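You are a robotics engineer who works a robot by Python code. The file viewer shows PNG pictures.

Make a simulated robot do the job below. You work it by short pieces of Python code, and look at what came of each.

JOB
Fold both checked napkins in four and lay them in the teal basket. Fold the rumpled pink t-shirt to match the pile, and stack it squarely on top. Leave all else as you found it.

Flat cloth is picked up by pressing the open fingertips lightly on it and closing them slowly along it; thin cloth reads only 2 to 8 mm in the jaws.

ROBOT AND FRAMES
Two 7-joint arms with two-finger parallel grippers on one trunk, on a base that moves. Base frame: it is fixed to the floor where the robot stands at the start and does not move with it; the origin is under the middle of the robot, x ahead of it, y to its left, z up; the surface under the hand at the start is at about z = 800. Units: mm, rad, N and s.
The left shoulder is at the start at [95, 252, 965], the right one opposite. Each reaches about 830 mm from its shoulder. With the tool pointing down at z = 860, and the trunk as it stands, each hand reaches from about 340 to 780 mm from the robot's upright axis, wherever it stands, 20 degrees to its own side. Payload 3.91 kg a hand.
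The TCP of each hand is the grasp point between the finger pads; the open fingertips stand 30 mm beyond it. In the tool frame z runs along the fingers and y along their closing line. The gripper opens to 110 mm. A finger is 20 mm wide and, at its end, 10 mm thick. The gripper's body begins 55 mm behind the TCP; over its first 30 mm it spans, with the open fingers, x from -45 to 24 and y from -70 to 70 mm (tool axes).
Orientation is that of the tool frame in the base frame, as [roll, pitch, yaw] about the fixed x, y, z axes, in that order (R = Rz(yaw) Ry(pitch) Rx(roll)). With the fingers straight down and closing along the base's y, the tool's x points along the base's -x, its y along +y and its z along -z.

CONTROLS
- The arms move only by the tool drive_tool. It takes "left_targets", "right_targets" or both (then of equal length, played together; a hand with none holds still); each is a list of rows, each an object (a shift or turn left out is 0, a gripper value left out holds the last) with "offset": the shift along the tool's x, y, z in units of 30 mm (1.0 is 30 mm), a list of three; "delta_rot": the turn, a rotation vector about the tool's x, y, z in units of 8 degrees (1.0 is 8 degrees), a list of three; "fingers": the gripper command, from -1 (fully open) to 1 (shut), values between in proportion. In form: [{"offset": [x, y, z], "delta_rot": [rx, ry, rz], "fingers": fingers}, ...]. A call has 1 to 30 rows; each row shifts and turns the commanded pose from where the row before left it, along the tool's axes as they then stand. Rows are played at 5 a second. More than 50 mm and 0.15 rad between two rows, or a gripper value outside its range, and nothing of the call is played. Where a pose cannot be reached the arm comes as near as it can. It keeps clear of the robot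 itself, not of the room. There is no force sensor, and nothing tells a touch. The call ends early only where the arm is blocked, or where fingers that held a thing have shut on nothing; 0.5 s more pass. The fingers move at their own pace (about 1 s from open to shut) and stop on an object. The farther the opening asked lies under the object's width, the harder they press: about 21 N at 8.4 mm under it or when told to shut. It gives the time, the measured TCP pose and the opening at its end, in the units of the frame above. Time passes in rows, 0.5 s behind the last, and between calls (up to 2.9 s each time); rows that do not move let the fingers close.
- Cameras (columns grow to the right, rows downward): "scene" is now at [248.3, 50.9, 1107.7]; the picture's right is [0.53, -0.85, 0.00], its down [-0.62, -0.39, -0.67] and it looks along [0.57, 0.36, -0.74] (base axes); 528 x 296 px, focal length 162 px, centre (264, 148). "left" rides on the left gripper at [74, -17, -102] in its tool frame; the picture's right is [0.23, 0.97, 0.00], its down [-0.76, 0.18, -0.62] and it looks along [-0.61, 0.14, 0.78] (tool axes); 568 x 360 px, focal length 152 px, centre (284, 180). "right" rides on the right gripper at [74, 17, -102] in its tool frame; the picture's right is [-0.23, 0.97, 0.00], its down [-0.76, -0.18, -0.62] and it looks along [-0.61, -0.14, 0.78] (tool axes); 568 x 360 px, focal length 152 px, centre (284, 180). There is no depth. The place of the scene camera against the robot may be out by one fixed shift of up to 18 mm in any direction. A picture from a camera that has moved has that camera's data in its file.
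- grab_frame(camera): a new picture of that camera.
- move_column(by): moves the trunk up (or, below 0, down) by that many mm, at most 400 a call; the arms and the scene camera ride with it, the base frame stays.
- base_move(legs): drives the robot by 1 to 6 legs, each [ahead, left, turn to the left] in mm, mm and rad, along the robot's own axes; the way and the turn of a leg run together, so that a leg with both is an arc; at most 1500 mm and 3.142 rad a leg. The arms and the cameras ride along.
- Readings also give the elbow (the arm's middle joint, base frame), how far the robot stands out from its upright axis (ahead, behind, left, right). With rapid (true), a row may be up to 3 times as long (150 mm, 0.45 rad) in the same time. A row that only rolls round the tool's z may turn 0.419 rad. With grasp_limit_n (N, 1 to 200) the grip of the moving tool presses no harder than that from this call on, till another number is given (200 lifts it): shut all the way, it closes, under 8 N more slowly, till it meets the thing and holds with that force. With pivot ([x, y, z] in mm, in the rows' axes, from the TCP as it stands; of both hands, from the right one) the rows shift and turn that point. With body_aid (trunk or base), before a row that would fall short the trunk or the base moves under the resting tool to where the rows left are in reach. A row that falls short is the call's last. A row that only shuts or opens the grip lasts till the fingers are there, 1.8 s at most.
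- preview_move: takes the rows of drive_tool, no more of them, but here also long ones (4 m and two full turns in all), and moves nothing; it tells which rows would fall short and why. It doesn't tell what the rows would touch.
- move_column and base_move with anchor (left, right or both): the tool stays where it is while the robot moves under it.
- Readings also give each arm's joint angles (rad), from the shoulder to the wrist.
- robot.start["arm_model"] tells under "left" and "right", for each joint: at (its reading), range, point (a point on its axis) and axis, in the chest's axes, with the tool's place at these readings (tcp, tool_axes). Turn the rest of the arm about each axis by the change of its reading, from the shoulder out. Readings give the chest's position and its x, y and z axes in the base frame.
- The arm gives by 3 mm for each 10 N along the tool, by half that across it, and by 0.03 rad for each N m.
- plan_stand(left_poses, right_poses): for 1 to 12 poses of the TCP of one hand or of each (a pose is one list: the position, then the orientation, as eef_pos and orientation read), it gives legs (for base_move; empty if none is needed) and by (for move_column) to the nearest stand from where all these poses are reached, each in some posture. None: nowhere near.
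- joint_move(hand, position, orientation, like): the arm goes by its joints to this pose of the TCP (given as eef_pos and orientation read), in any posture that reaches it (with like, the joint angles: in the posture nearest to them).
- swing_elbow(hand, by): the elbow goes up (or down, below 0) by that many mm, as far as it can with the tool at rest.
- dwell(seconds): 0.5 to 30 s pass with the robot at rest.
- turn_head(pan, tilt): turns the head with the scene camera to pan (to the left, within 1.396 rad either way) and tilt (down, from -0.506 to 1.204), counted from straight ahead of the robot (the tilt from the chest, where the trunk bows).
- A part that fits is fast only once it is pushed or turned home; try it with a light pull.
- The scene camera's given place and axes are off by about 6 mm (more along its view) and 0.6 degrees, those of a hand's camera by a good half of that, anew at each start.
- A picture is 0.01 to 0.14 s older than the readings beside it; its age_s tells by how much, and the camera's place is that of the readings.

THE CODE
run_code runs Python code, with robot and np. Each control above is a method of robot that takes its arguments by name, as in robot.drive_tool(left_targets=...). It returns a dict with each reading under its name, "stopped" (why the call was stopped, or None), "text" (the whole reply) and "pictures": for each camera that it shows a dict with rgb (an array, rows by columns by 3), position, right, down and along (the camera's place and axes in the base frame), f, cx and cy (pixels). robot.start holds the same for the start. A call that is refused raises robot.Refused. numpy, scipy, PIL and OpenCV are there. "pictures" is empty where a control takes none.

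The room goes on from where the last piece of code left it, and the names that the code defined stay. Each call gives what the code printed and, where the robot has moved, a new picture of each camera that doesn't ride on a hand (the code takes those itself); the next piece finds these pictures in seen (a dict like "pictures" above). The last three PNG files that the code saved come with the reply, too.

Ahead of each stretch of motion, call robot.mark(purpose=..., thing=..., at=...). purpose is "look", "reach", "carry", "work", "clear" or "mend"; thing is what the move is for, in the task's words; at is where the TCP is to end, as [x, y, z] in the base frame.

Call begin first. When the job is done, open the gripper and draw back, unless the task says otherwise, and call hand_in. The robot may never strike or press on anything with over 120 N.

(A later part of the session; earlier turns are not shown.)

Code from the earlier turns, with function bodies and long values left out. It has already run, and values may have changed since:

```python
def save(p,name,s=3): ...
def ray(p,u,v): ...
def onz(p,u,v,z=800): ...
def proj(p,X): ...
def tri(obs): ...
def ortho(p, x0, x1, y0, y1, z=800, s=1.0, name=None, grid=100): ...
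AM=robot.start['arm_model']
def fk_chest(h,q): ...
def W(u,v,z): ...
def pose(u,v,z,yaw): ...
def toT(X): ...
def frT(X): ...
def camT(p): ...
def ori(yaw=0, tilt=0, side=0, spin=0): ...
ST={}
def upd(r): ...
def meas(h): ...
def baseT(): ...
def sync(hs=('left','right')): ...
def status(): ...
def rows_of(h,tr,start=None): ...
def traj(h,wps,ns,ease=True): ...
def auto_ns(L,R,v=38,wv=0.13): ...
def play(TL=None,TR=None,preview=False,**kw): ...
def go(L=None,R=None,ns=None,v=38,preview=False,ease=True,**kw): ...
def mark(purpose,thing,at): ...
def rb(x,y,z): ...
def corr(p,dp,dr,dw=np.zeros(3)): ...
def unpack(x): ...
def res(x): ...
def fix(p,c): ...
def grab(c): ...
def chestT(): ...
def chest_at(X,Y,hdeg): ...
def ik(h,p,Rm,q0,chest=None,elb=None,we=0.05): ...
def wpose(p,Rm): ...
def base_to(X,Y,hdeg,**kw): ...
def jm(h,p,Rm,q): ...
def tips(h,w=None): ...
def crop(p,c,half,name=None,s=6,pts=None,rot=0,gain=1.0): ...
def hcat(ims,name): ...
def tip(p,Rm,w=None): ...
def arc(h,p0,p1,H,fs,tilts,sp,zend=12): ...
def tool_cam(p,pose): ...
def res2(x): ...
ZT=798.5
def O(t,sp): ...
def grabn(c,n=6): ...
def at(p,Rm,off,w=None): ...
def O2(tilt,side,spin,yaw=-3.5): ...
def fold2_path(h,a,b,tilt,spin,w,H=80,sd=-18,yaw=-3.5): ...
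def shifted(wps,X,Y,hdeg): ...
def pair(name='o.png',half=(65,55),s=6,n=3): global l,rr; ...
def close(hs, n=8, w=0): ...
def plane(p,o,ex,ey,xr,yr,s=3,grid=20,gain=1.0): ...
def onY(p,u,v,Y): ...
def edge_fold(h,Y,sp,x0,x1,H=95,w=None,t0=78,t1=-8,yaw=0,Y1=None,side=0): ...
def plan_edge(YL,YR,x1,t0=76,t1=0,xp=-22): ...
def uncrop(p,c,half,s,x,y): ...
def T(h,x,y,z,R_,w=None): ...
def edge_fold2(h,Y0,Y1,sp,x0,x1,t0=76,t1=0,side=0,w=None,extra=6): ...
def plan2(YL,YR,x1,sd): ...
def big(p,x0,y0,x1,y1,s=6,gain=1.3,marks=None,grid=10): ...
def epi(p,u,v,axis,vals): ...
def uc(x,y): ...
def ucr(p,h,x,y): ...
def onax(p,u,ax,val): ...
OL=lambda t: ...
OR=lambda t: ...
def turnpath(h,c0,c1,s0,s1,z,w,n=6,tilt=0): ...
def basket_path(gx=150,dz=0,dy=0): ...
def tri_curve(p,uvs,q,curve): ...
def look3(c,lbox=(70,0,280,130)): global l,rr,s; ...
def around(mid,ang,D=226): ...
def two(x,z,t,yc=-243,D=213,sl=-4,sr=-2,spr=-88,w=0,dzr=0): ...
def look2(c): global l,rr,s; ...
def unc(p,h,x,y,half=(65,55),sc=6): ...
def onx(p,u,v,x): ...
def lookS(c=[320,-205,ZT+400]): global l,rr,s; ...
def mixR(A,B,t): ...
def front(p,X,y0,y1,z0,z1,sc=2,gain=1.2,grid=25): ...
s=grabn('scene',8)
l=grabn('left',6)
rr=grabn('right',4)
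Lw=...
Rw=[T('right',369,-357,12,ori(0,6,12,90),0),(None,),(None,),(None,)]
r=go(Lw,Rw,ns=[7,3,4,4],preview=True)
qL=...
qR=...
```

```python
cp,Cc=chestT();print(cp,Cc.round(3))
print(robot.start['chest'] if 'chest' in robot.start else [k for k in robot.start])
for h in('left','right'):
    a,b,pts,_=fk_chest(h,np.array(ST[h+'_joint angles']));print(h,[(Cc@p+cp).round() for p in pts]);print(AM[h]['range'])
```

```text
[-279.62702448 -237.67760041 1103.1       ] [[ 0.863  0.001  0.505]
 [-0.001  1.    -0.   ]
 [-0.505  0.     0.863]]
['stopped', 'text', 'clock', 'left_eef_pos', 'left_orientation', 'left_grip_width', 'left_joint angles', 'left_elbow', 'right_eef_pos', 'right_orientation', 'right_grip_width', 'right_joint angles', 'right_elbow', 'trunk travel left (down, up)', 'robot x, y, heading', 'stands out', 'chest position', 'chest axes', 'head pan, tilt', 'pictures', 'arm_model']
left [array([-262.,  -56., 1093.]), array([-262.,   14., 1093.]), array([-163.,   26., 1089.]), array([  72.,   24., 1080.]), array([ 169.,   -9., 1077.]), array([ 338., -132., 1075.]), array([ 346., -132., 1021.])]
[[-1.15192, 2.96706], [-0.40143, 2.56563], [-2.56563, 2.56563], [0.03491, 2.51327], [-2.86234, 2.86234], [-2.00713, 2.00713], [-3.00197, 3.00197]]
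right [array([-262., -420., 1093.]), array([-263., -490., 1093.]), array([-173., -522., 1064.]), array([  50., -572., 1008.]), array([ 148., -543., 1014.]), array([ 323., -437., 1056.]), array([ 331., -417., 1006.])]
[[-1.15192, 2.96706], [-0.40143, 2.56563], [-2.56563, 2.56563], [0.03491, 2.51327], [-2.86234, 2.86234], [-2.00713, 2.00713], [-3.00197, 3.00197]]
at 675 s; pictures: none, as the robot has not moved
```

```python
def chain(h,wps,chest,q0):
    q=np.array(q0);out=[]
    for w in wps:
        q,e,el=ik(h,w[0],w[1],q,chest);out.append((q.copy(),e,el))
    return out
def margin(h,q):
    rg=np.array(AM[h]['range']);return np.minimum(q-rg[:,0],rg[:,1]-q)
qL0=np.array(ST['left_joint angles']);qR0=np.array(ST['right_joint angles'])
for (bx,by,hd) in [(-335,-242,0),(-370,-242,0),(-400,-242,0),(-370,-242,10),(-400,-242,15),(-400,-280,15),(-380,-280,20)]:
    ch=chest_at(bx,by,hd);print('stand',bx,by,hd)
    Rw=[T('right',345,y,z,ori(0,22,0,sp)) for sp,y,z in((90,-371,10),(45,-355,40),(0,-315,55),(-45,-275,40),(-90,-258,10))]
    o=chain('right',Rw,ch,qR0);print('  R err',[round(x[1]) for x in o],'J4',o[-1][0][3].round(2),'J7',o[0][0][6].round(2),o[-1][0][6].round(2))
    for s0,ds in((-90,1),(90,-1),(90,1),(-90,-1)):
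        best=None
        for q0 in (qL0,np.array([1.2,-0.1,-1.2,1.6,0.3,1.2,0]),np.array([1.2,-0.1,-1.2,1.6,-1.5,-1.2,0]),np.array([1.2,0,-1.2,1.8,1.5,-1.5,0]),np.array([1.2,0,-1.2,1.8,0,-1.5,-2.5]),np.array([1.2,0,-1.2,1.8,0,-1.5,2.5])):
            Lw=[T('left',10,y,z,ori(yw,68,0,s0+ds*a)) for a,y,z,yw in((0,-370,2,-12),(45,-355,35,-8),(90,-315,50,-4),(135,-275,35,0),(180,-262,12,0))]
            o=chain('left',Lw,ch,q0);e=max(x[1] for x in o)
            if best is None or e<best[0]-0.5:best=(e,o)
        e,o=best
        if e<8:print('  L',s0,ds,round(e,1),o[0][0].round(2),o[-1][0].round(2),o[0][2].round())
```

```text
stand -335 -242 0
  R err [0, 0, 0, 0, 0] J4 1.09 J7 -0.71 2.18
  L -90 1 0.0 [ 0.07 -0.28 -1.06  1.95 -1.27 -0.91 -0.85] [-0.3  -0.37 -0.86  2.18 -1.43 -0.63  2.25] [-389. -104.  807.]
  L 90 -1 0.0 [ 0.85 -0.07 -1.56  1.95 -0.84 -1.67  2.72] [ 0.99  0.1  -1.67  2.18 -0.83 -2.   -0.3 ] [-158.  -38.  780.]
  L 90 1 0.0 [ 0.45 -0.13 -1.3   1.95  2.06  1.32 -0.67] [-0.01 -0.16 -1.    2.18  1.81  0.99  2.34] [-280.  -56.  767.]
stand -370 -242 0
  R err [0, 0, 0, 0, 0] J4 0.83 J7 -0.82 2.18
  L -90 1 0.0 [ 1.67 -0.22 -2.03  1.92 -0.03 -1.96  0.37] [ 0.75  0.1  -1.38  2.15 -0.94 -1.7   2.65] [-13. -83. 948.]
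  L 90 -1 0.0 [ 0.85 -0.06 -1.46  1.92 -0.81 -1.57  2.68] [ 1.13  0.12 -1.67  2.15 -0.66 -2.   -0.2 ] [-192.  -36.  780.]
  L 90 1 0.0 [ 0.53 -0.14 -1.24  1.92  2.14  1.3  -0.68] [-0.03 -0.29 -0.88  2.15  1.88  0.86  2.22] [-288.  -58.  767.]
  L -90 -1 1.2 [ 1.67 -0.22 -2.03  1.92 -0.03 -1.96  0.37] [ 2.17 -0.39 -2.32  2.15  0.65 -2.   -1.97] [-13. -83. 948.]
stand -400 -242 0
  R err [0, 0, 0, 0, 0] J4 0.43 J7 -0.93 2.13
  L -90 1 0.0 [ 1.68 -0.17 -2.    1.88 -0.04 -1.87  0.33] [ 0.84  0.11 -1.36  2.11 -0.83 -1.7   2.68] [-37. -68. 950.]
  L 90 -1 0.0 [ 0.84 -0.07 -1.37  1.88 -0.78 -1.49  2.64] [ 1.29  0.13 -1.71  2.11 -0.49 -2.   -0.07] [-221.  -38.  781.]
  L 90 1 0.0 [ 0.6  -0.14 -1.19  1.88  2.21  1.28 -0.68] [-0.02 -0.39 -0.78  2.11  1.95  0.77  2.11] [-295.  -60.  769.]
  L -90 -1 0.0 [ 1.68 -0.17 -2.    1.88 -0.04 -1.87  0.33] [ 2.25 -0.39 -2.36  2.11  0.67 -1.87 -1.96] [-37. -68. 950.]
stand -370 -242 10
  R err [0, 0, 0, 0, 0] J4 1.18 J7 -0.71 2.2
  L -90 1 0.0 [ 1.66 -0.33 -2.04  1.83 -0.04 -1.82  0.3 ] [ 0.82  0.02 -1.46  2.07 -0.84 -1.63  2.64] [-53. -59. 950.]
  L 90 -1 0.0 [ 0.81 -0.15 -1.49  1.83 -0.78 -1.43  2.62] [ 1.4  -0.03 -1.87  2.07 -0.37 -2.    0.04] [-239.  -40.  782.]
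  L 90 1 0.0 [ 0.57 -0.19 -1.33  1.83  2.22  1.24 -0.7 ] [-0.11 -0.39 -0.89  2.07  1.95  0.69  2.05] [-307.  -64.  773.]
  L -90 -1 0.0 [ 1.66 -0.33 -2.04  1.83 -0.04 -1.82  0.3 ] [ 2.07 -0.39 -2.25  2.07  0.44 -1.96 -2.24] [-53. -59. 950.]
stand -400 -242 15
  R err [0, 0, 0, 0, 0] J4 1.14 J7 -0.74 2.21
  L -90 1 0.0 [ 1.66 -0.35 -2.01  1.74 -0.05 -1.66  0.24] [ 0.78 -0.05 -1.36  1.97 -0.8  -1.46  2.56] [-101.  -40.  951.]
  L 90 -1 0.0 [ 0.78 -0.22 -1.42  1.74 -0.75 -1.28  2.54] [ 1.71 -0.17 -2.01  1.97 -0.03 -1.9   0.33] [-290.  -52.  786.]
  L 90 1 0.0 [ 0.65 -0.25 -1.32  1.74  2.32  1.18 -0.71] [ 0.06 -0.39 -0.91  1.97  2.07  0.77  2.02] [-326.  -70.  780.]
  L -90 -1 0.0 [ 1.66 -0.35 -2.01  1.74 -0.05 -1.66  0.24] [ 2.08 -0.39 -2.23  1.97  0.38 -1.82 -2.34] [-101.  -40.  951.]
stand -400 -280 15
  R err [0, 0, 0, 0, 0] J4 1.04 J7 -0.7 2.24
  L -90 1 0.0 [ 1.64 -0.23 -1.99  1.86 -0.11 -1.68  0.2 ] [ 0.73  0.04 -1.28  2.07 -0.78 -1.41  2.5 ] [-100.  -38.  941.]
  L 90 -1 0.0 [ 0.62 -0.16 -1.27  1.86 -0.79 -1.17  2.37] [ 1.54  0.02 -1.9   2.07 -0.24 -1.86  0.12] [-338.  -81.  771.]
  L 90 1 0.0 [ 0.71 -0.13 -1.34  1.86  2.4   1.24 -0.7 ] [ 0.   -0.39 -0.82  2.07  2.22  0.7   1.84] [-313.  -66.  774.]
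  L -90 -1 0.0 [ 1.64 -0.23 -1.99  1.86 -0.11 -1.68  0.2 ] [ 2.21 -0.39 -2.32  2.07  0.43 -1.78 -2.18] [-100.  -38.  941.]
stand -380 -280 20
  R err [0, 0, 0, 0, 0] J4 1.3 J7 -0.6 2.28
  L -90 1 0.0 [ 1.62 -0.3  -2.03  1.85 -0.12 -1.67  0.19] [ 0.7   0.01 -1.34  2.07 -0.79 -1.38  2.47] [-104.  -36.  939.]
  L 90 -1 0.0 [ 0.58 -0.17 -1.33  1.85 -0.79 -1.14  2.34] [ 1.53 -0.04 -1.93  2.07 -0.26 -1.84  0.09] [-348.  -87.  771.]
  L 90 1 0.0 [ 0.7  -0.15 -1.41  1.85  2.4   1.23 -0.7 ] [-0.07 -0.39 -0.87  2.07  2.24  0.65  1.76] [-316.  -68.  774.]
  L -90 -1 0.0 [ 1.62 -0.3  -2.03  1.85 -0.12 -1.67  0.19] [ 2.11 -0.39 -2.27  2.07  0.33 -1.82 -2.31] [-104.  -36.  939.]
at 675 s; pictures: none, as the robot has not moved
```

```python
Lw=[T('left',386,-133,10,ori(0,12,0,-90),0),T('left',386,-133,9.5,ori(0,12,0,-90),15),T('left',409,-133,10,ori(0,20,0,-90),15),T('left',395,-135,70,ori(0,22,0,-90),20),T('left',120,-260,110,ori(-10,35,0,-90),0)]
Rw=[T('right',369,-357,12,ori(0,20,8,90),0),(None,),(None,),(None,),(None,)]
ns=[7,3,4,4,11]
r=go(Lw,Rw,ns=ns,preview=True)
if 'every row' in r['text']:
    mark('carry','t-shirt, shoulders laid on the table',[380,-133,836])
    r=go(Lw[:1],Rw[:1],ns=ns[:1])
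    mark('clear','t-shirt',[105,-257,932])
    r=go(Lw[1:],None,ns=ns[1:]);status()
    s=grabn('scene',6);l=grabn('left',2);rr=grabn('right',2)
    ortho(s,-60,460,-480,0,ZT+2,2,'o.png',20);save(l,'l.png',2);save(rr,'r.png',2)
```

```text
PREVIEW every row is in reach
left tcp [ 103.  -257.5  932.9] cmd-meas [ 0.   0.4 -0.9] dang 0.004 w 0.0 elb [  68.   60. 1107.] q [ 2.14  0.23 -1.63  2.14  0.98 -1.61  0.17]
right tcp [ 358.8 -360.7  841.7] cmd-meas [-0.  -0.4 -0.9] dang 0.002 w 2.5 elb [  46. -569.  994.] q [ 1.75  0.32 -1.15  1.13  1.02 -1.34 -0.87]
base [-335. -242.] -0.2 out [730.0, 300.0, 360.0, 410.0] chest [-280. -238. 1104.] t 686.9
at 687 s; pictures: scene, o.png, l.png, r.png
```

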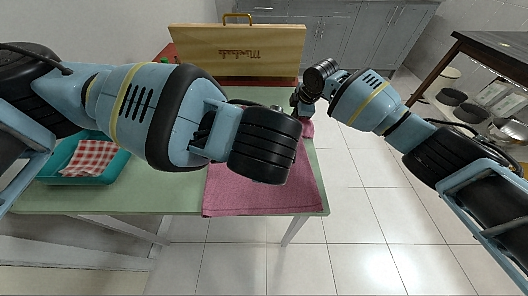

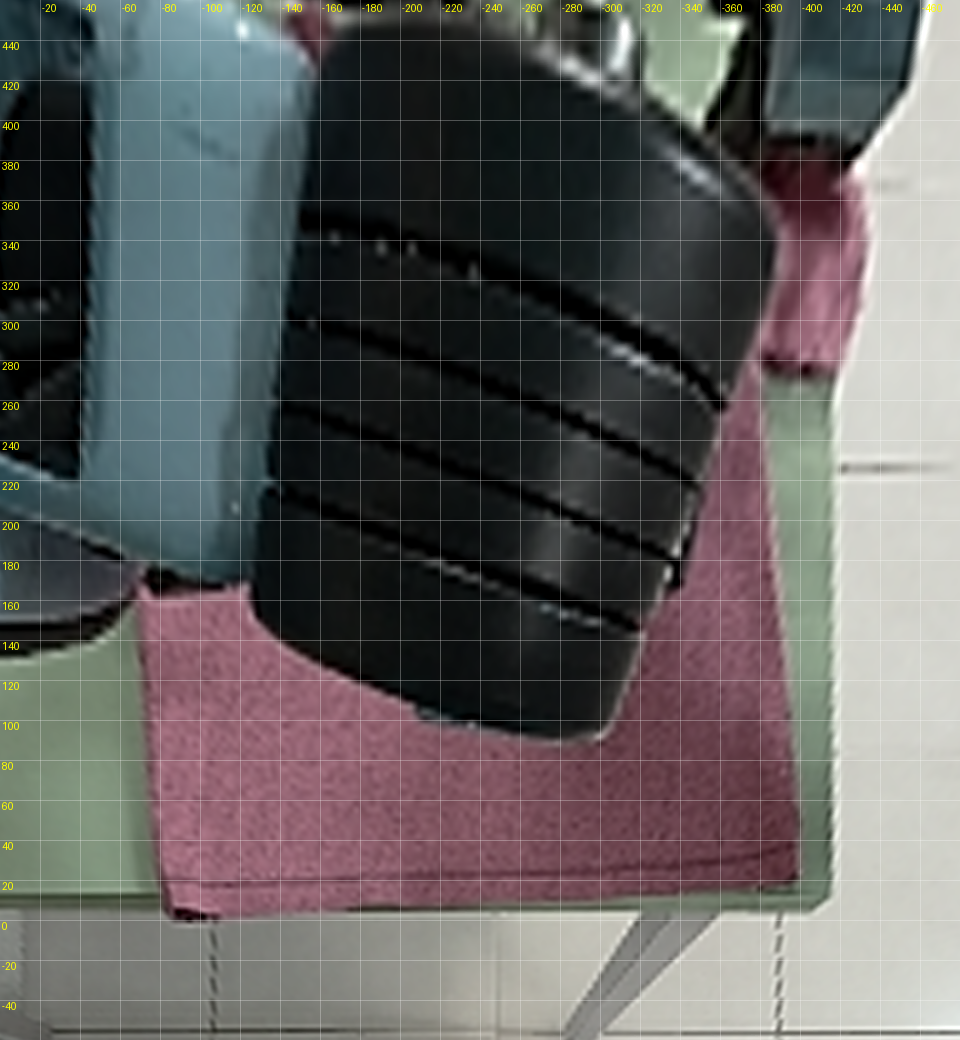

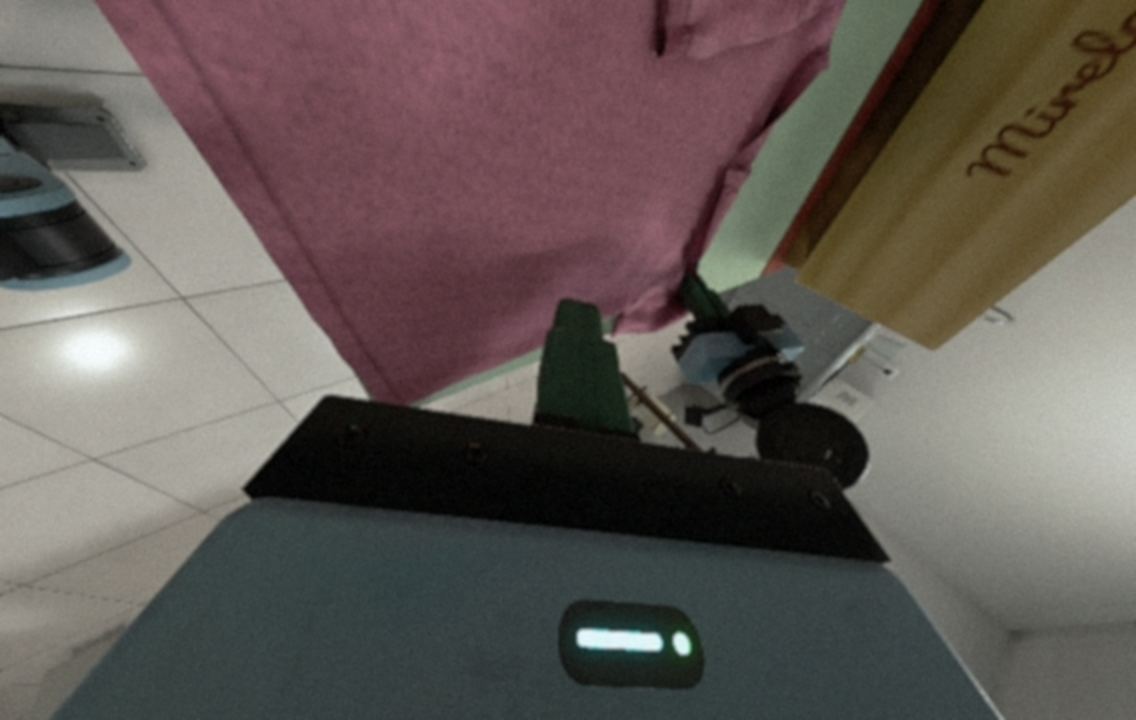

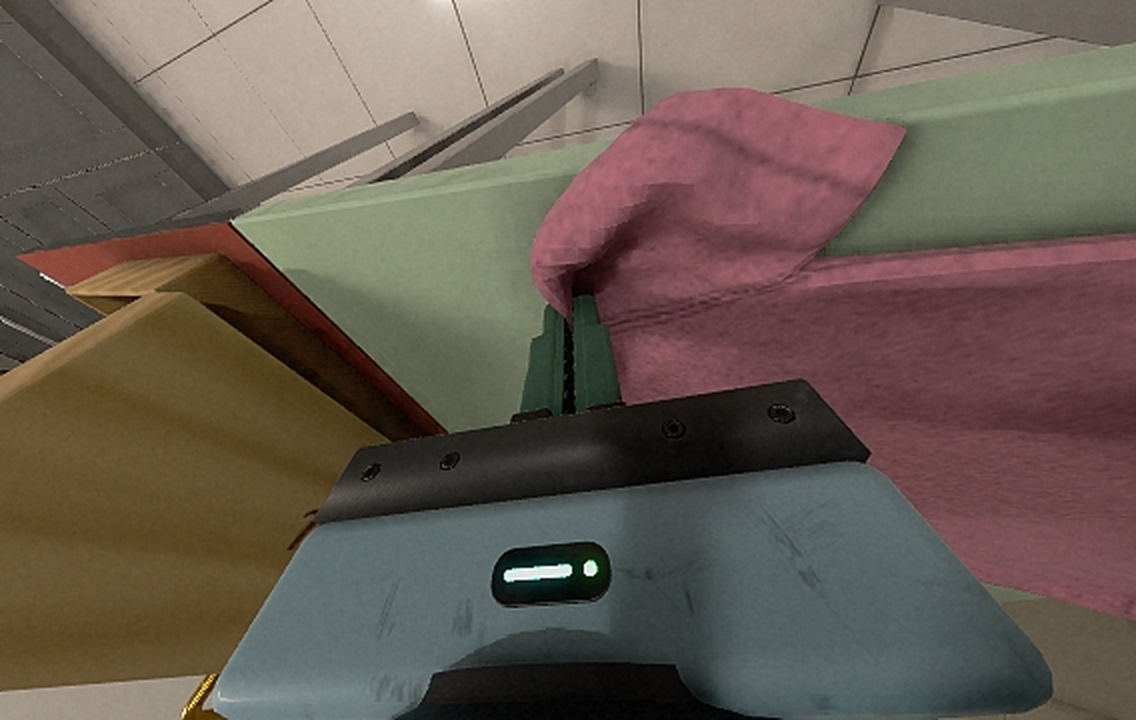

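```python
mark('reach','t-shirt hem corner',[30,-365,825])
p0=meas('right')[0].copy()
r=base_to(-400,-280,15,anchor='right');status();print('right moved',(meas('right')[0]-p0).round(1))
s=grabn('scene',4);l=grabn('left',2);rr=grabn('right',2)
ortho(s,-60,460,-480,0,ZT+2,2,'o.png',20);save(l,'l.png',2)
```

```text
base stop: None
left tcp [  27.8 -182.2  932.1] cmd-meas [0. 0. 0.] dang 0.000 w 0.0 elb [ -88.  116. 1107.] q [ 2.15  0.23 -1.62  2.14  0.99 -1.61  0.17]
right tcp [ 359.1 -364.9  841.1] cmd-meas [0. 0. 0.] dang 0.000 w 2.5 elb [  48. -574.  999.] q [ 1.74  0.55 -1.1   1.11  1.04 -1.32 -0.85]
base [-397. -276.] 14.9 out [750.0, 300.0, 360.0, 480.0] chest [-347. -262. 1103.] t 689.7
right moved [ 0.3 -4.2 -0.6]
at 690 s; pictures: scene, o.png, l.png
```

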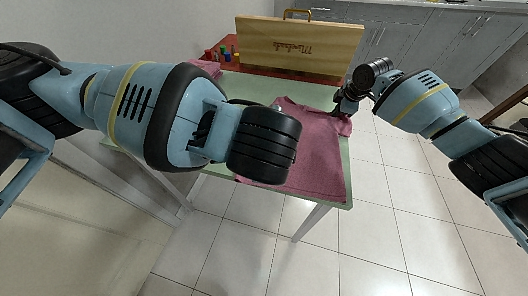

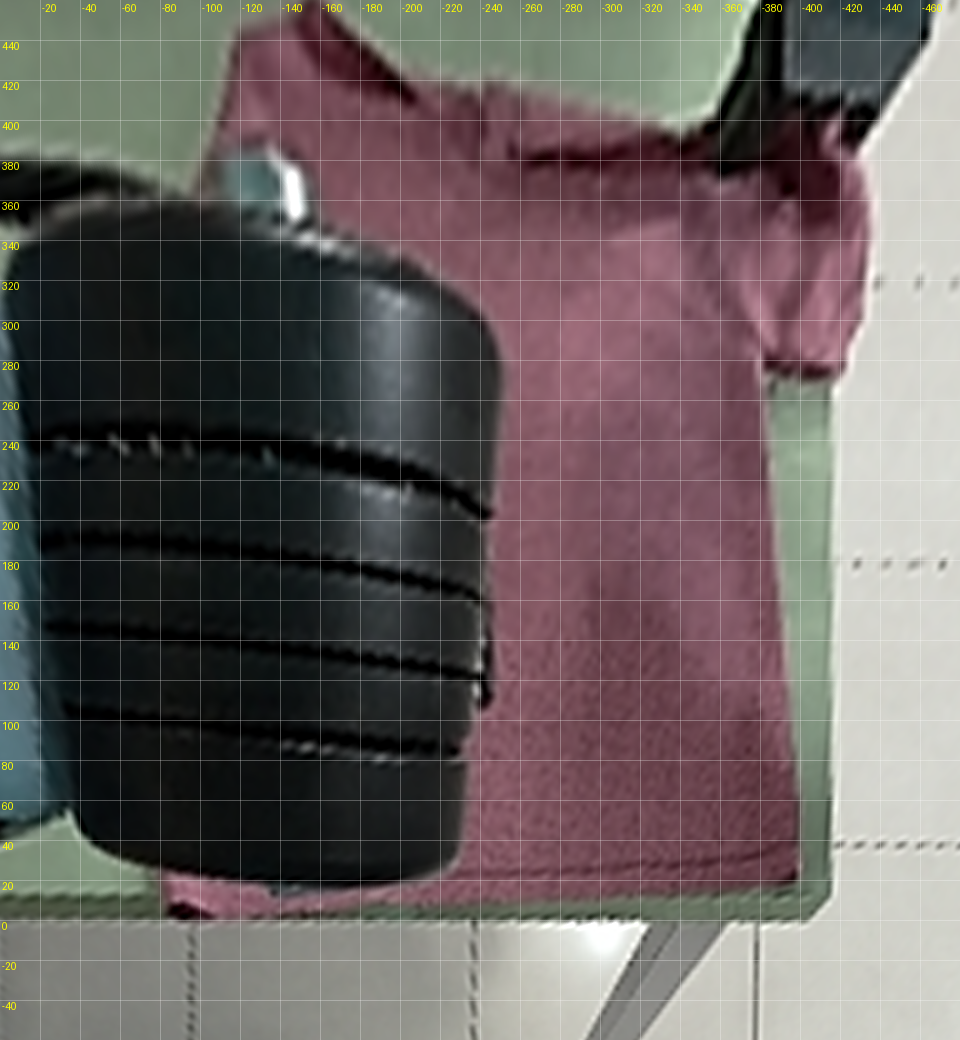

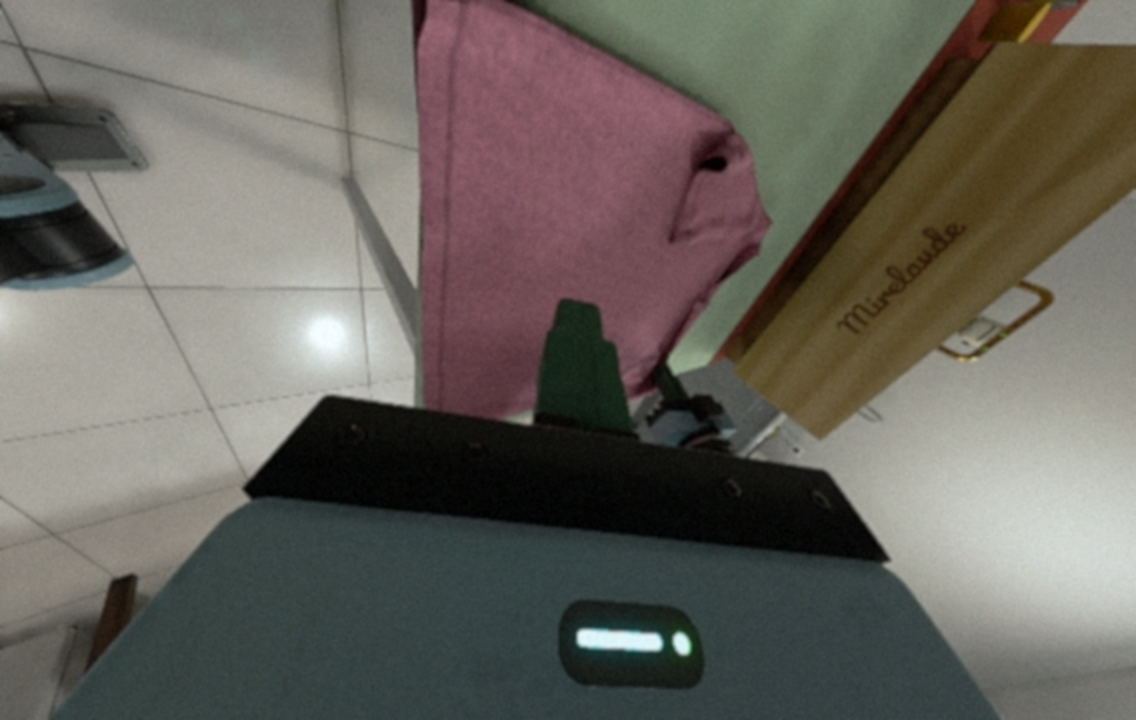

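```python
Ra=ori(-8,40,0,-90)
Lw=[T('left',66,-355,30,Ra,0),T('left',66,-355,3.5,Ra,0),T('left',66,-355,3.2,Ra,0),T('left',37,-340,3.2,Ra,0),T('left',37,-340,3.4,Ra,0),T('left',28,-345,32,ori(-8,50,0,-90),20),T('left',-30,-358,18,ori(-8,70,0,-90),56)]
Rr=ori(0,21,4,90)
Rw=[(None,),(None,),(None,),T('right',340,-365,11,Rr,0),(None,),(None,),(None,)]
ns=[9,4,1,6,1,4,6]
r=go(Lw,Rw,ns=ns,preview=True)
if 'every row' in r['text']:
    mark('work','t-shirt, slid to the rim',[18,-338,825])
    r=go(Lw,Rw,ns=ns);status()
    s=grabn('scene',6);l=grabn('left',3);rr=grabn('right',2)
    ortho(s,-60,460,-480,0,ZT+2,2,'o.png',20);save(l,'l.png',2)
```

```text
PREVIEW every row is in reach
left tcp [ -58.2 -354.3  826.5] cmd-meas [ 0.2  0.2 -0.8] dang 0.007 w 55.8 elb [-256.  -40.  790.] q [ 0.93 -0.09 -1.6   1.96 -0.74 -1.58 -0.46]
right tcp [ 328.8 -367.4  840.4] cmd-meas [ 0.5  0.3 -0.6] dang 0.002 w 2.5 elb [  39. -594.  994.] q [ 1.7   0.61 -1.12  1.31  0.97 -1.39 -0.72]
base [-398. -276.] 14.9 out [720.0, 300.0, 310.0, 500.0] chest [-347. -262. 1102.] t 698.7
at 699 s; pictures: scene, o.png, l.png
```

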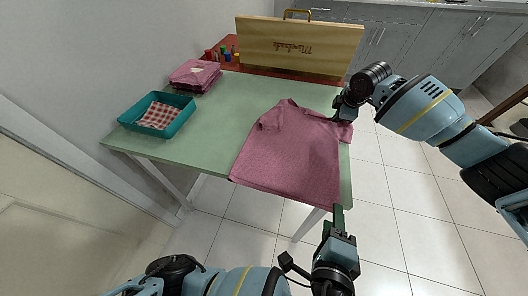

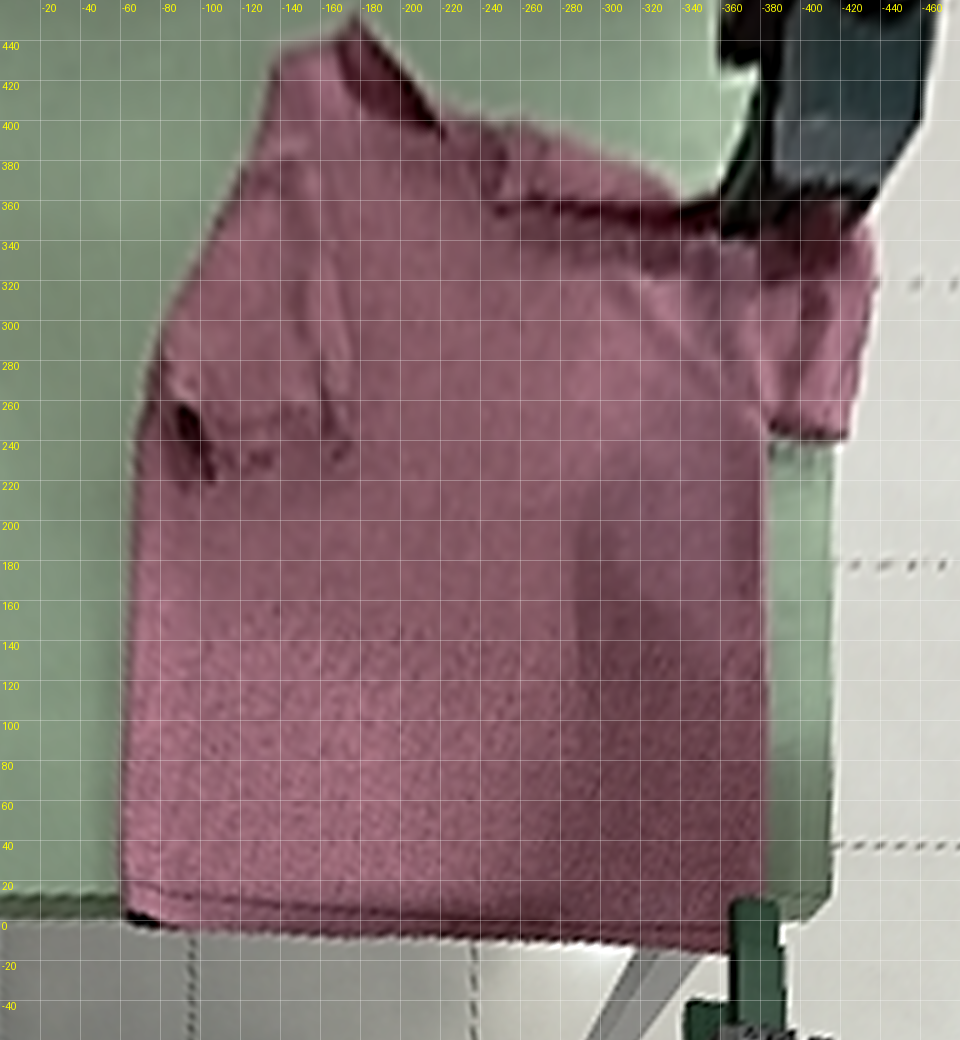

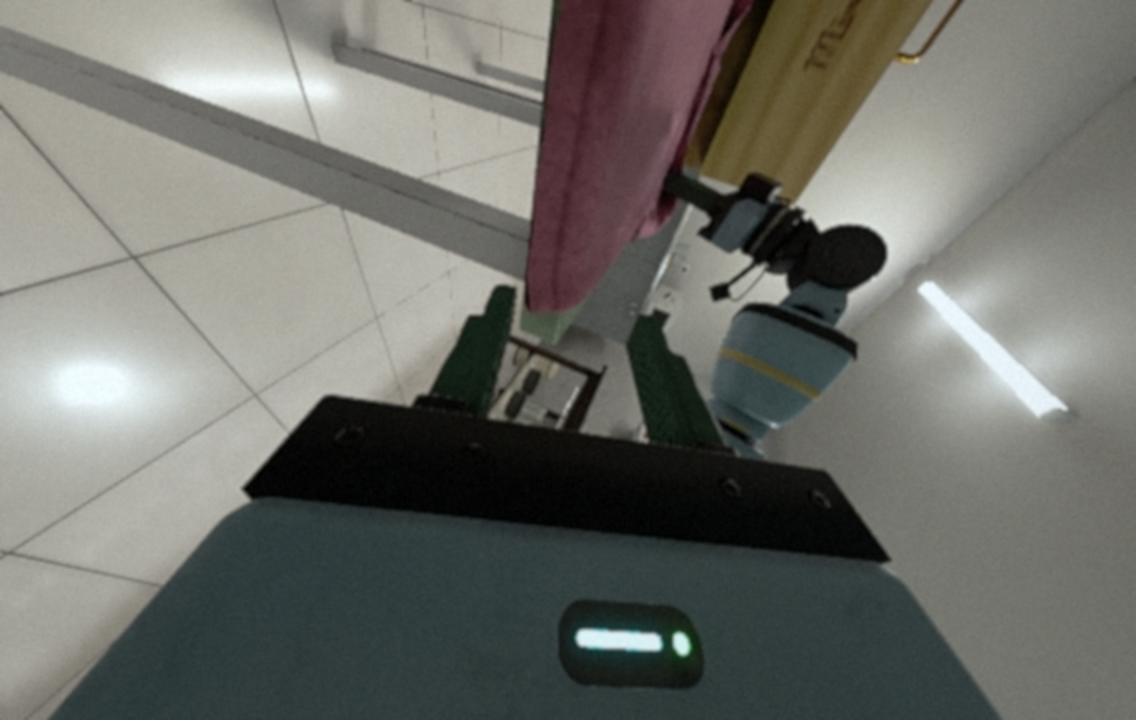

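```python
Rg=ori(-6,74,0,-90)
mark('reach','t-shirt hem corner',[-20,-361,807])
r=go([T('left',-24,-361,-1.5,Rg,56),T('left',10,-364,-1.5,Rg,56)],None,ns=[3,4])
l=grabn('left',3);big(l,200,60,380,220,s=6,gain=1.4).save('l.png')
```

```text
at 701 s; pictures: scene, l.png
```

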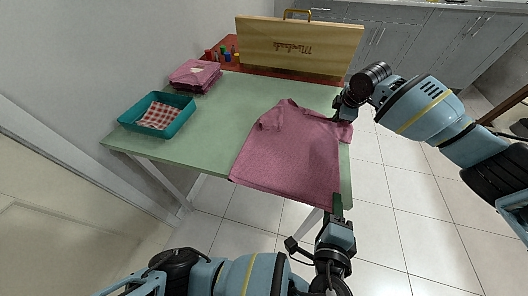

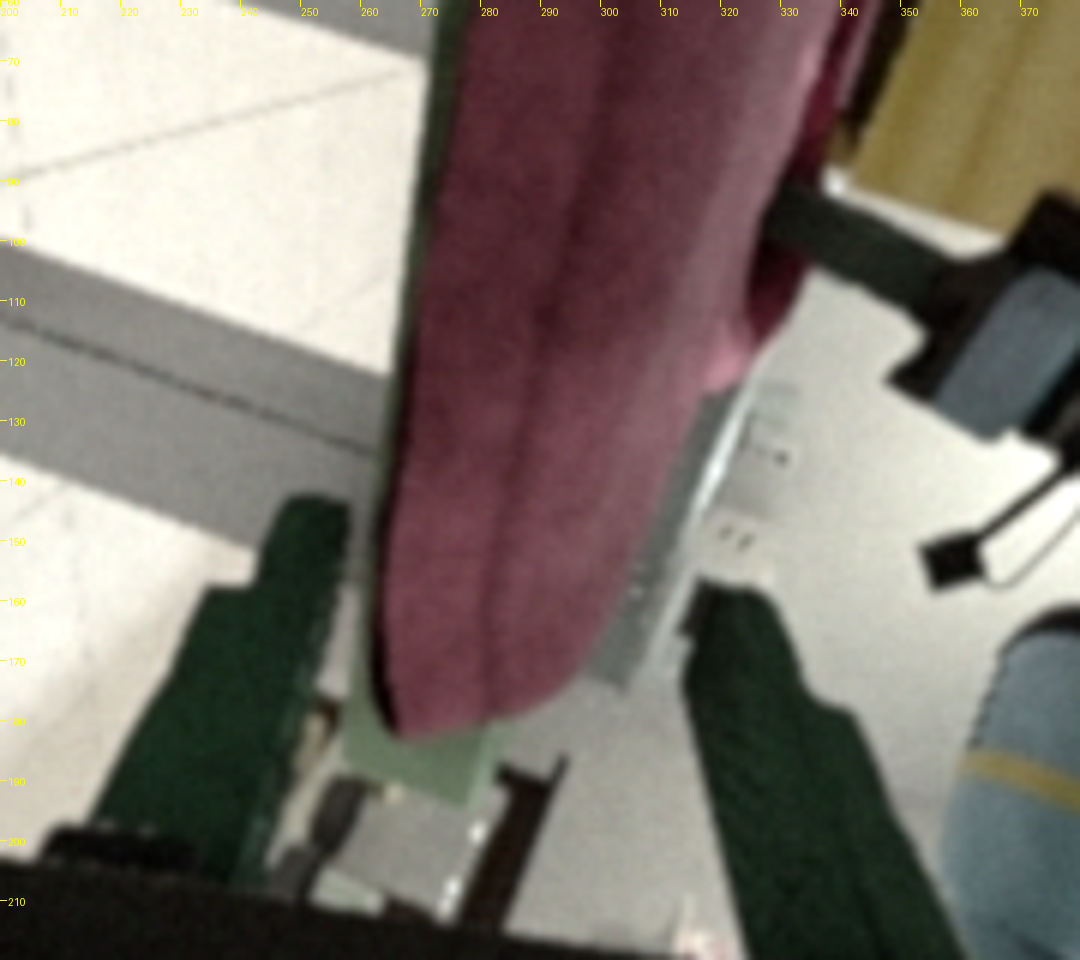

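```python
r=go([T('left',8,-364,2,Rg,0),T('left',7.5,-364,2.3,Rg,0)],None,ns=[9,2],ease=False)
print(ST['left_grip_width'])
mark('work','t-shirt, first side fold',[340,-275,840])
r=go([T('left',7,-364,8,Rg,0)],[T('right',354,-366,14,ori(0,21,4,90),0)],ns=[3]);status()
s=grabn('scene',6);l=grabn('left',3);rr=grabn('right',3)
ortho(s,-60,460,-480,0,ZT+2,2,'o.png',20);save(l,'l.png',2);save(rr,'r.png',2)
```

```text
8.0
left tcp [ -21.2 -360.7  813.9] cmd-meas [-0.5 -0.3 -0.2] dang 0.002 w 3.4 elb [-242.  -43.  797.] q [ 0.97 -0.11 -1.59  1.81 -0.78 -1.48 -0.35]
right tcp [ 342.4 -367.7  843.6] cmd-meas [ 0.9 -0.3 -0.8] dang 0.001 w 2.5 elb [  43. -585.  998.] q [ 1.72  0.58 -1.12  1.23  0.98 -1.38 -0.76]
base [-398. -276.] 14.9 out [730.0, 300.0, 310.0, 490.0] chest [-347. -262. 1103.] t 710.1
at 710 s; pictures: scene, o.png, l.png, r.png
```

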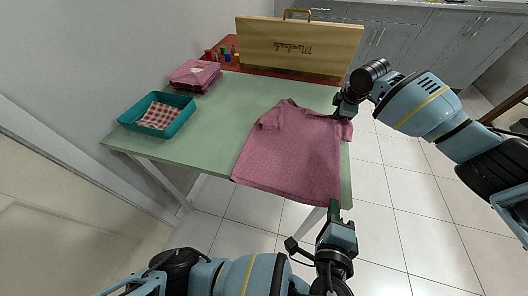

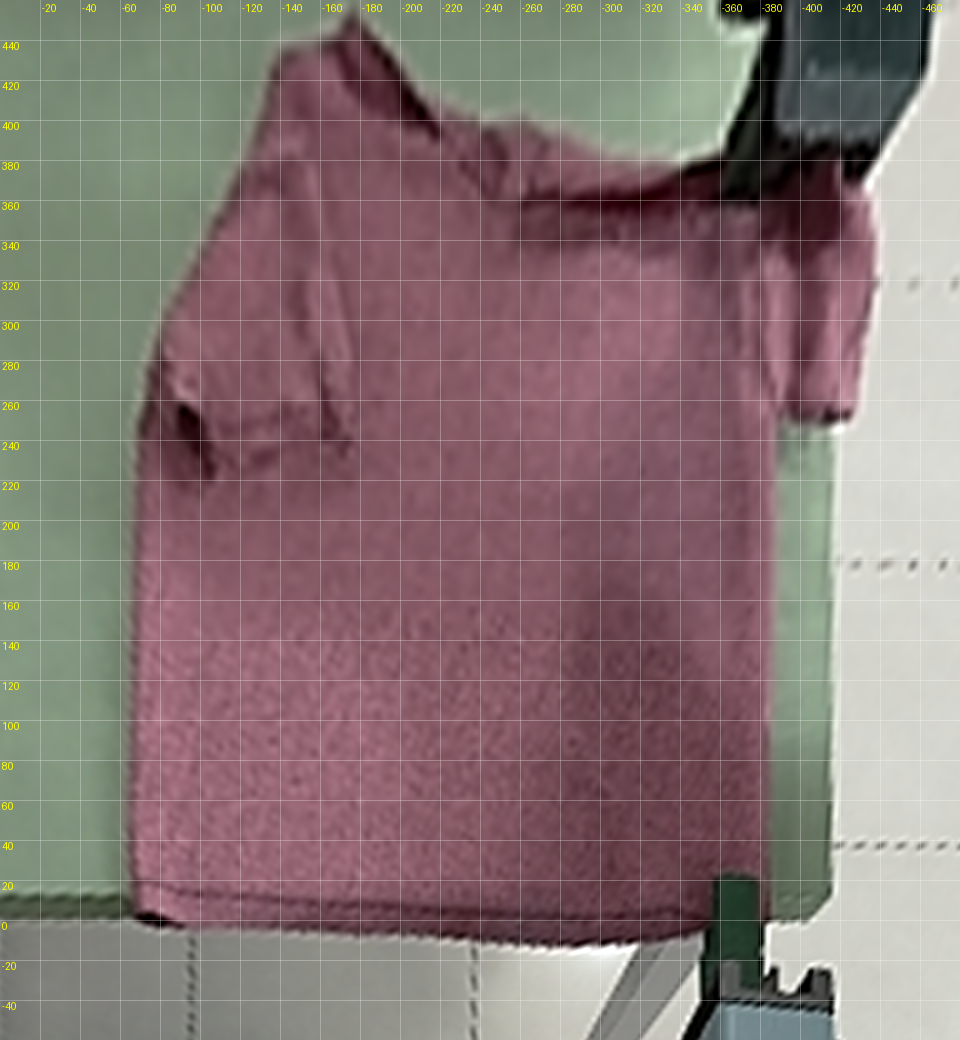

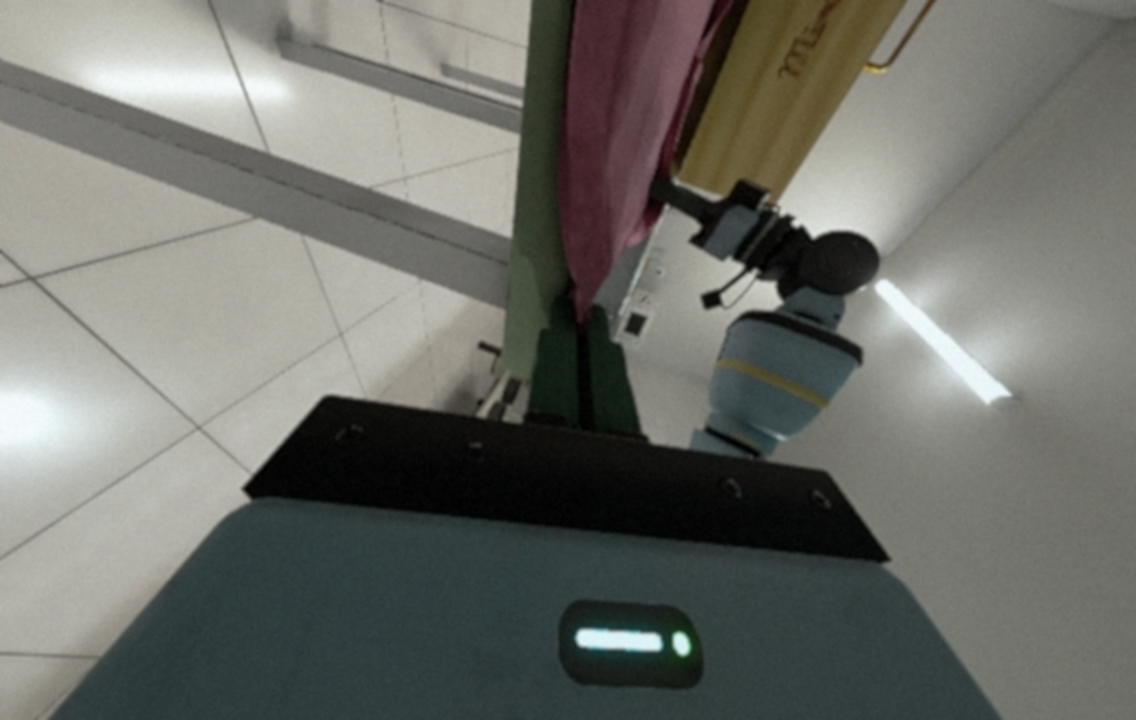

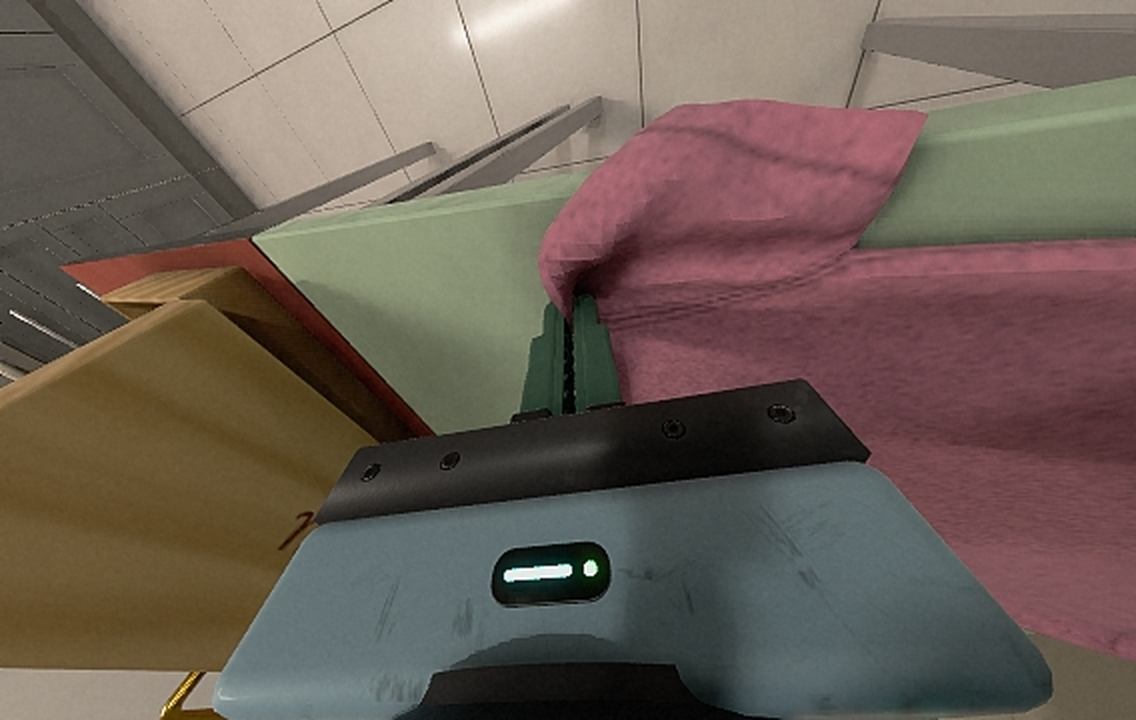

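```python
fr=[-0.85,-0.5,0,0.5,0.78,0.89];zz=[20,36,50,38,24,14]
sl=[25,60,95,135,165,180];sr=[35,75,110,148,170,180]
yw=[-6,-4,-2,0,2,3]
Lw=[T('left',7,-311+53*f,z+1,ori(y_,76,0,-90+a),0) for f,z,a,y_ in zip(fr,zz,sl,yw)]
Rw=[T('right',354,-317+49*f,z-1,ori(0,19,0,90-a),0) for f,z,a in zip(fr,zz,sr)]
ns=[5,6,6,6,5,3]
r=go(Lw,Rw,ns=ns,preview=True)
if 'every row' in r['text']:
    r=go(Lw[:3],Rw[:3],ns=ns[:3]);status()
    s=grabn('scene',6);l=grabn('left',3);rr=grabn('right',3)
    crop(s,[200,-260,ZT],(70,65),'s.png',s=8,gain=1.2);save(l,'l.png',2);save(rr,'r.png',2)
```

```text
PREVIEW every row is in reach
left tcp [ -21.5 -309.3  855.7] cmd-meas [-0.6 -0.7 -0. ] dang 0.004 w 3.2 elb [-346.  -63.  766.] q [ 0.61 -0.09 -1.27  2.01 -0.99 -1.25  0.95]
right tcp [ 343.2 -316.4  878.4] cmd-meas [ 1.  -0.6 -0.1] dang 0.005 w 2.5 elb [  51. -509.  986.] q [ 1.7   0.34 -0.84  1.09  0.71 -1.62  1.08]
base [-398. -276.] 14.9 out [740.0, 300.0, 310.0, 420.0] chest [-347. -262. 1103.] t 714.0
at 714 s; pictures: scene, s.png, l.png, r.png
```

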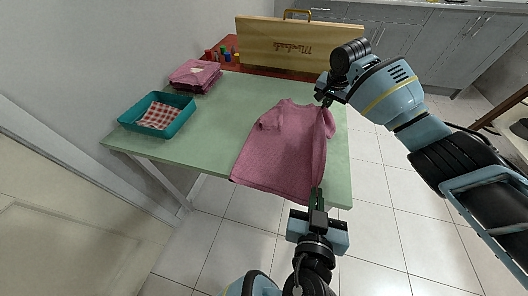

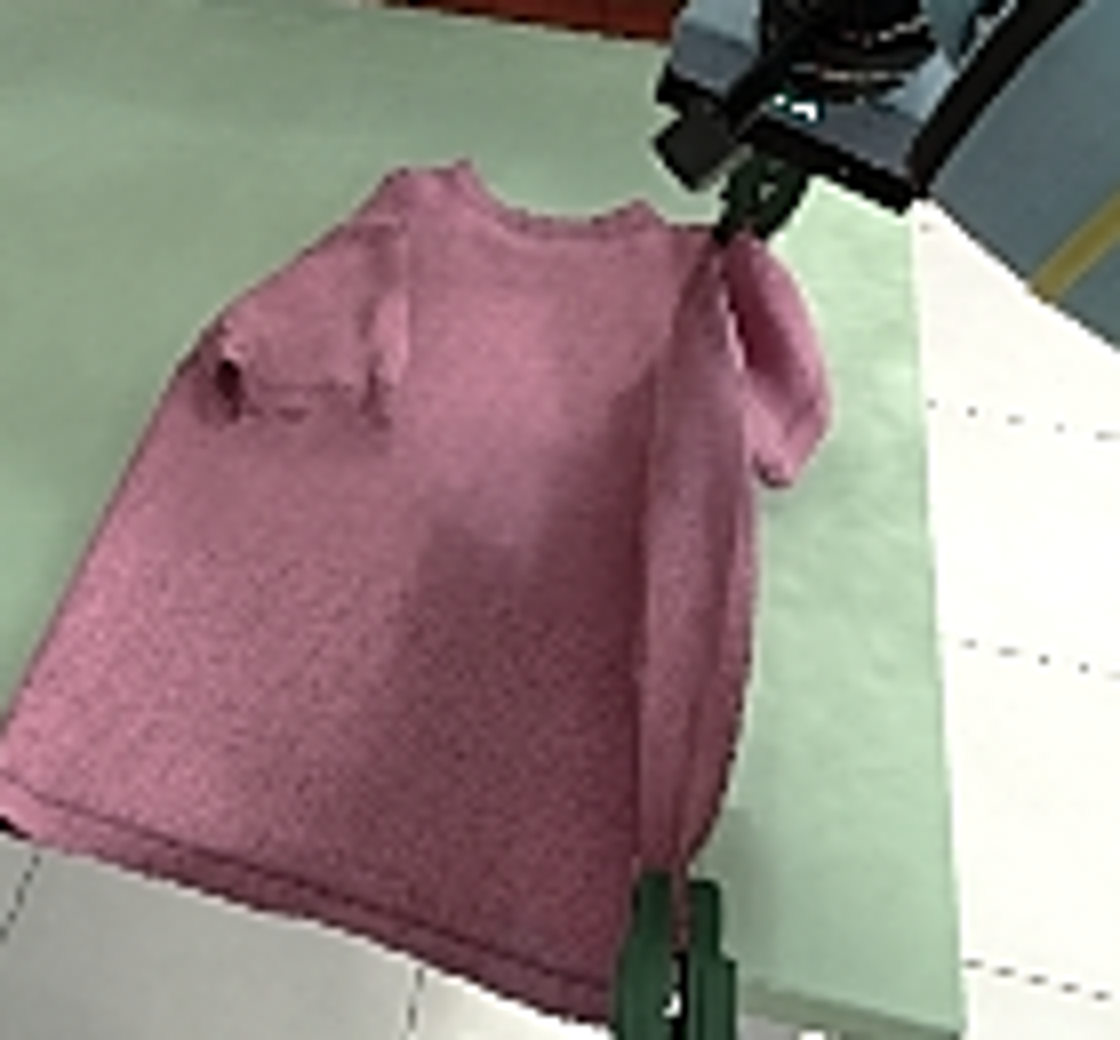

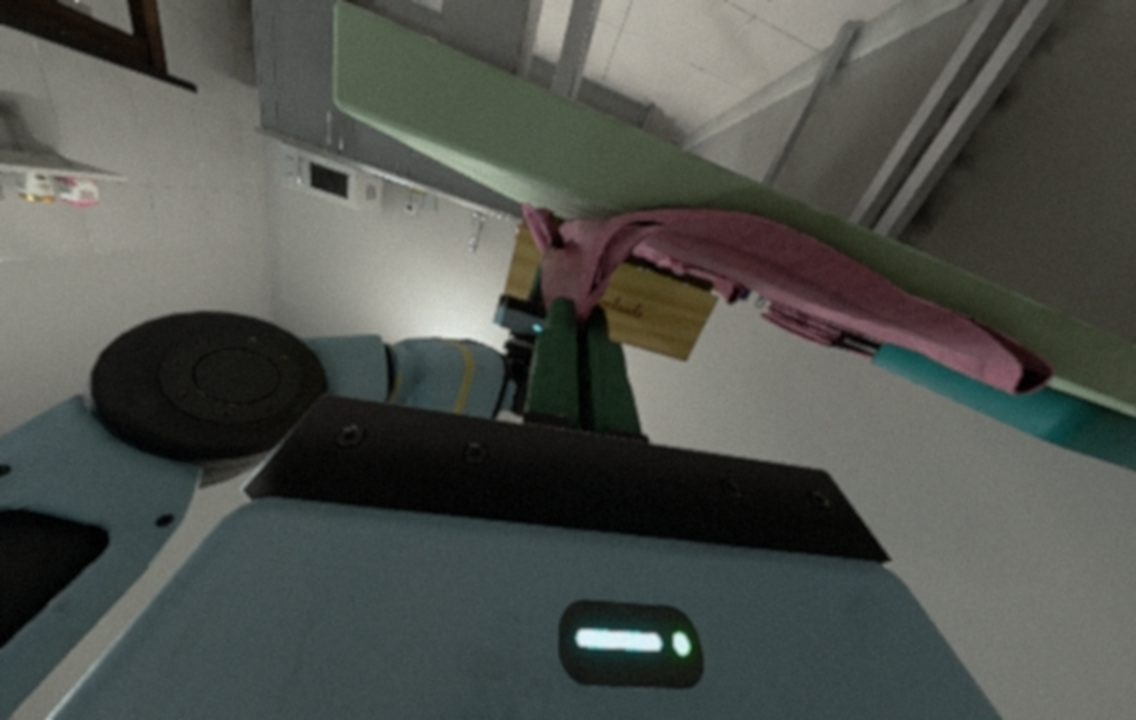

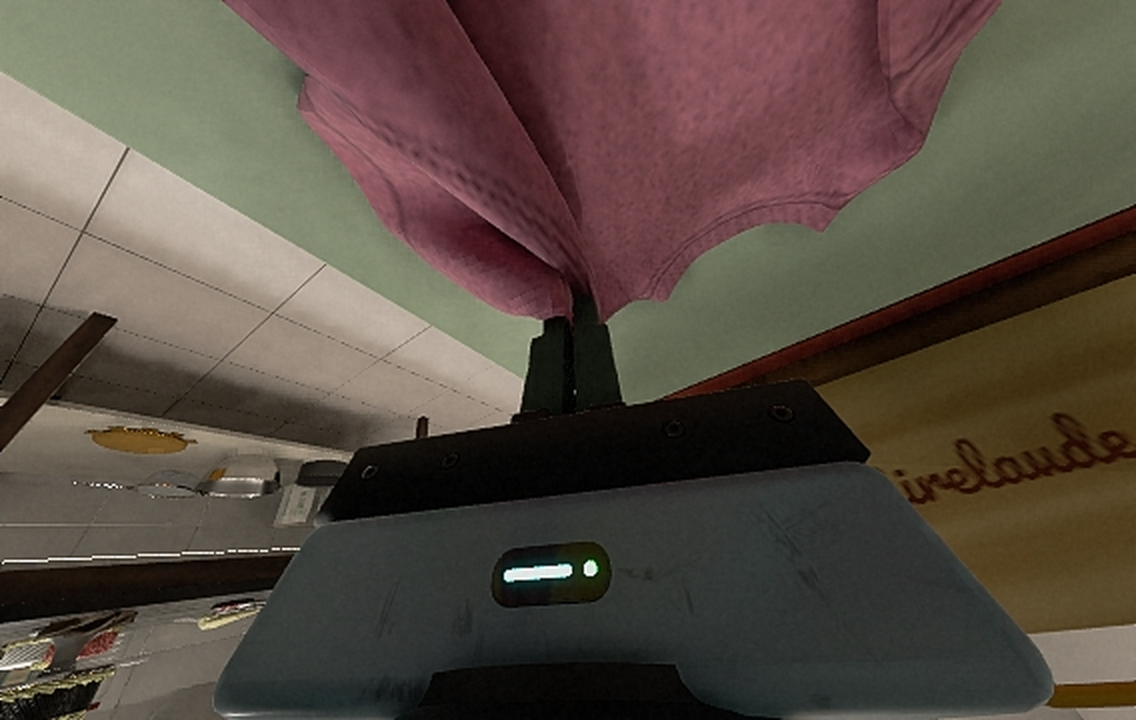

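```python
r=go(Lw[3:],Rw[3:],ns=ns[3:]);status()
s=grabn('scene',6);l=grabn('left',3);rr=grabn('right',3)
ortho(s,-60,460,-440,-20,ZT+5,2,'o.png',20);save(l,'l.png',2);save(rr,'r.png',2)
```

```text
left tcp [ -21.3 -265.2  820.4] cmd-meas [-0.8 -0.1 -0.7] dang 0.005 w 3.2 elb [-407.  -66.  762.] q [ 0.41 -0.06 -1.11  2.01 -1.11 -1.07  2.45]
right tcp [ 343.5 -272.7  843. ] cmd-meas [ 0.7 -0.7 -0.7] dang 0.007 w 2.5 elb [  39. -452.  963.] q [ 1.63  0.15 -0.67  0.94  0.47 -1.59  2.23]
base [-398. -276.] 14.9 out [760.0, 300.0, 310.0, 360.0] chest [-347. -262. 1102.] t 717.3
at 718 s; pictures: scene, o.png, l.png, r.png
```

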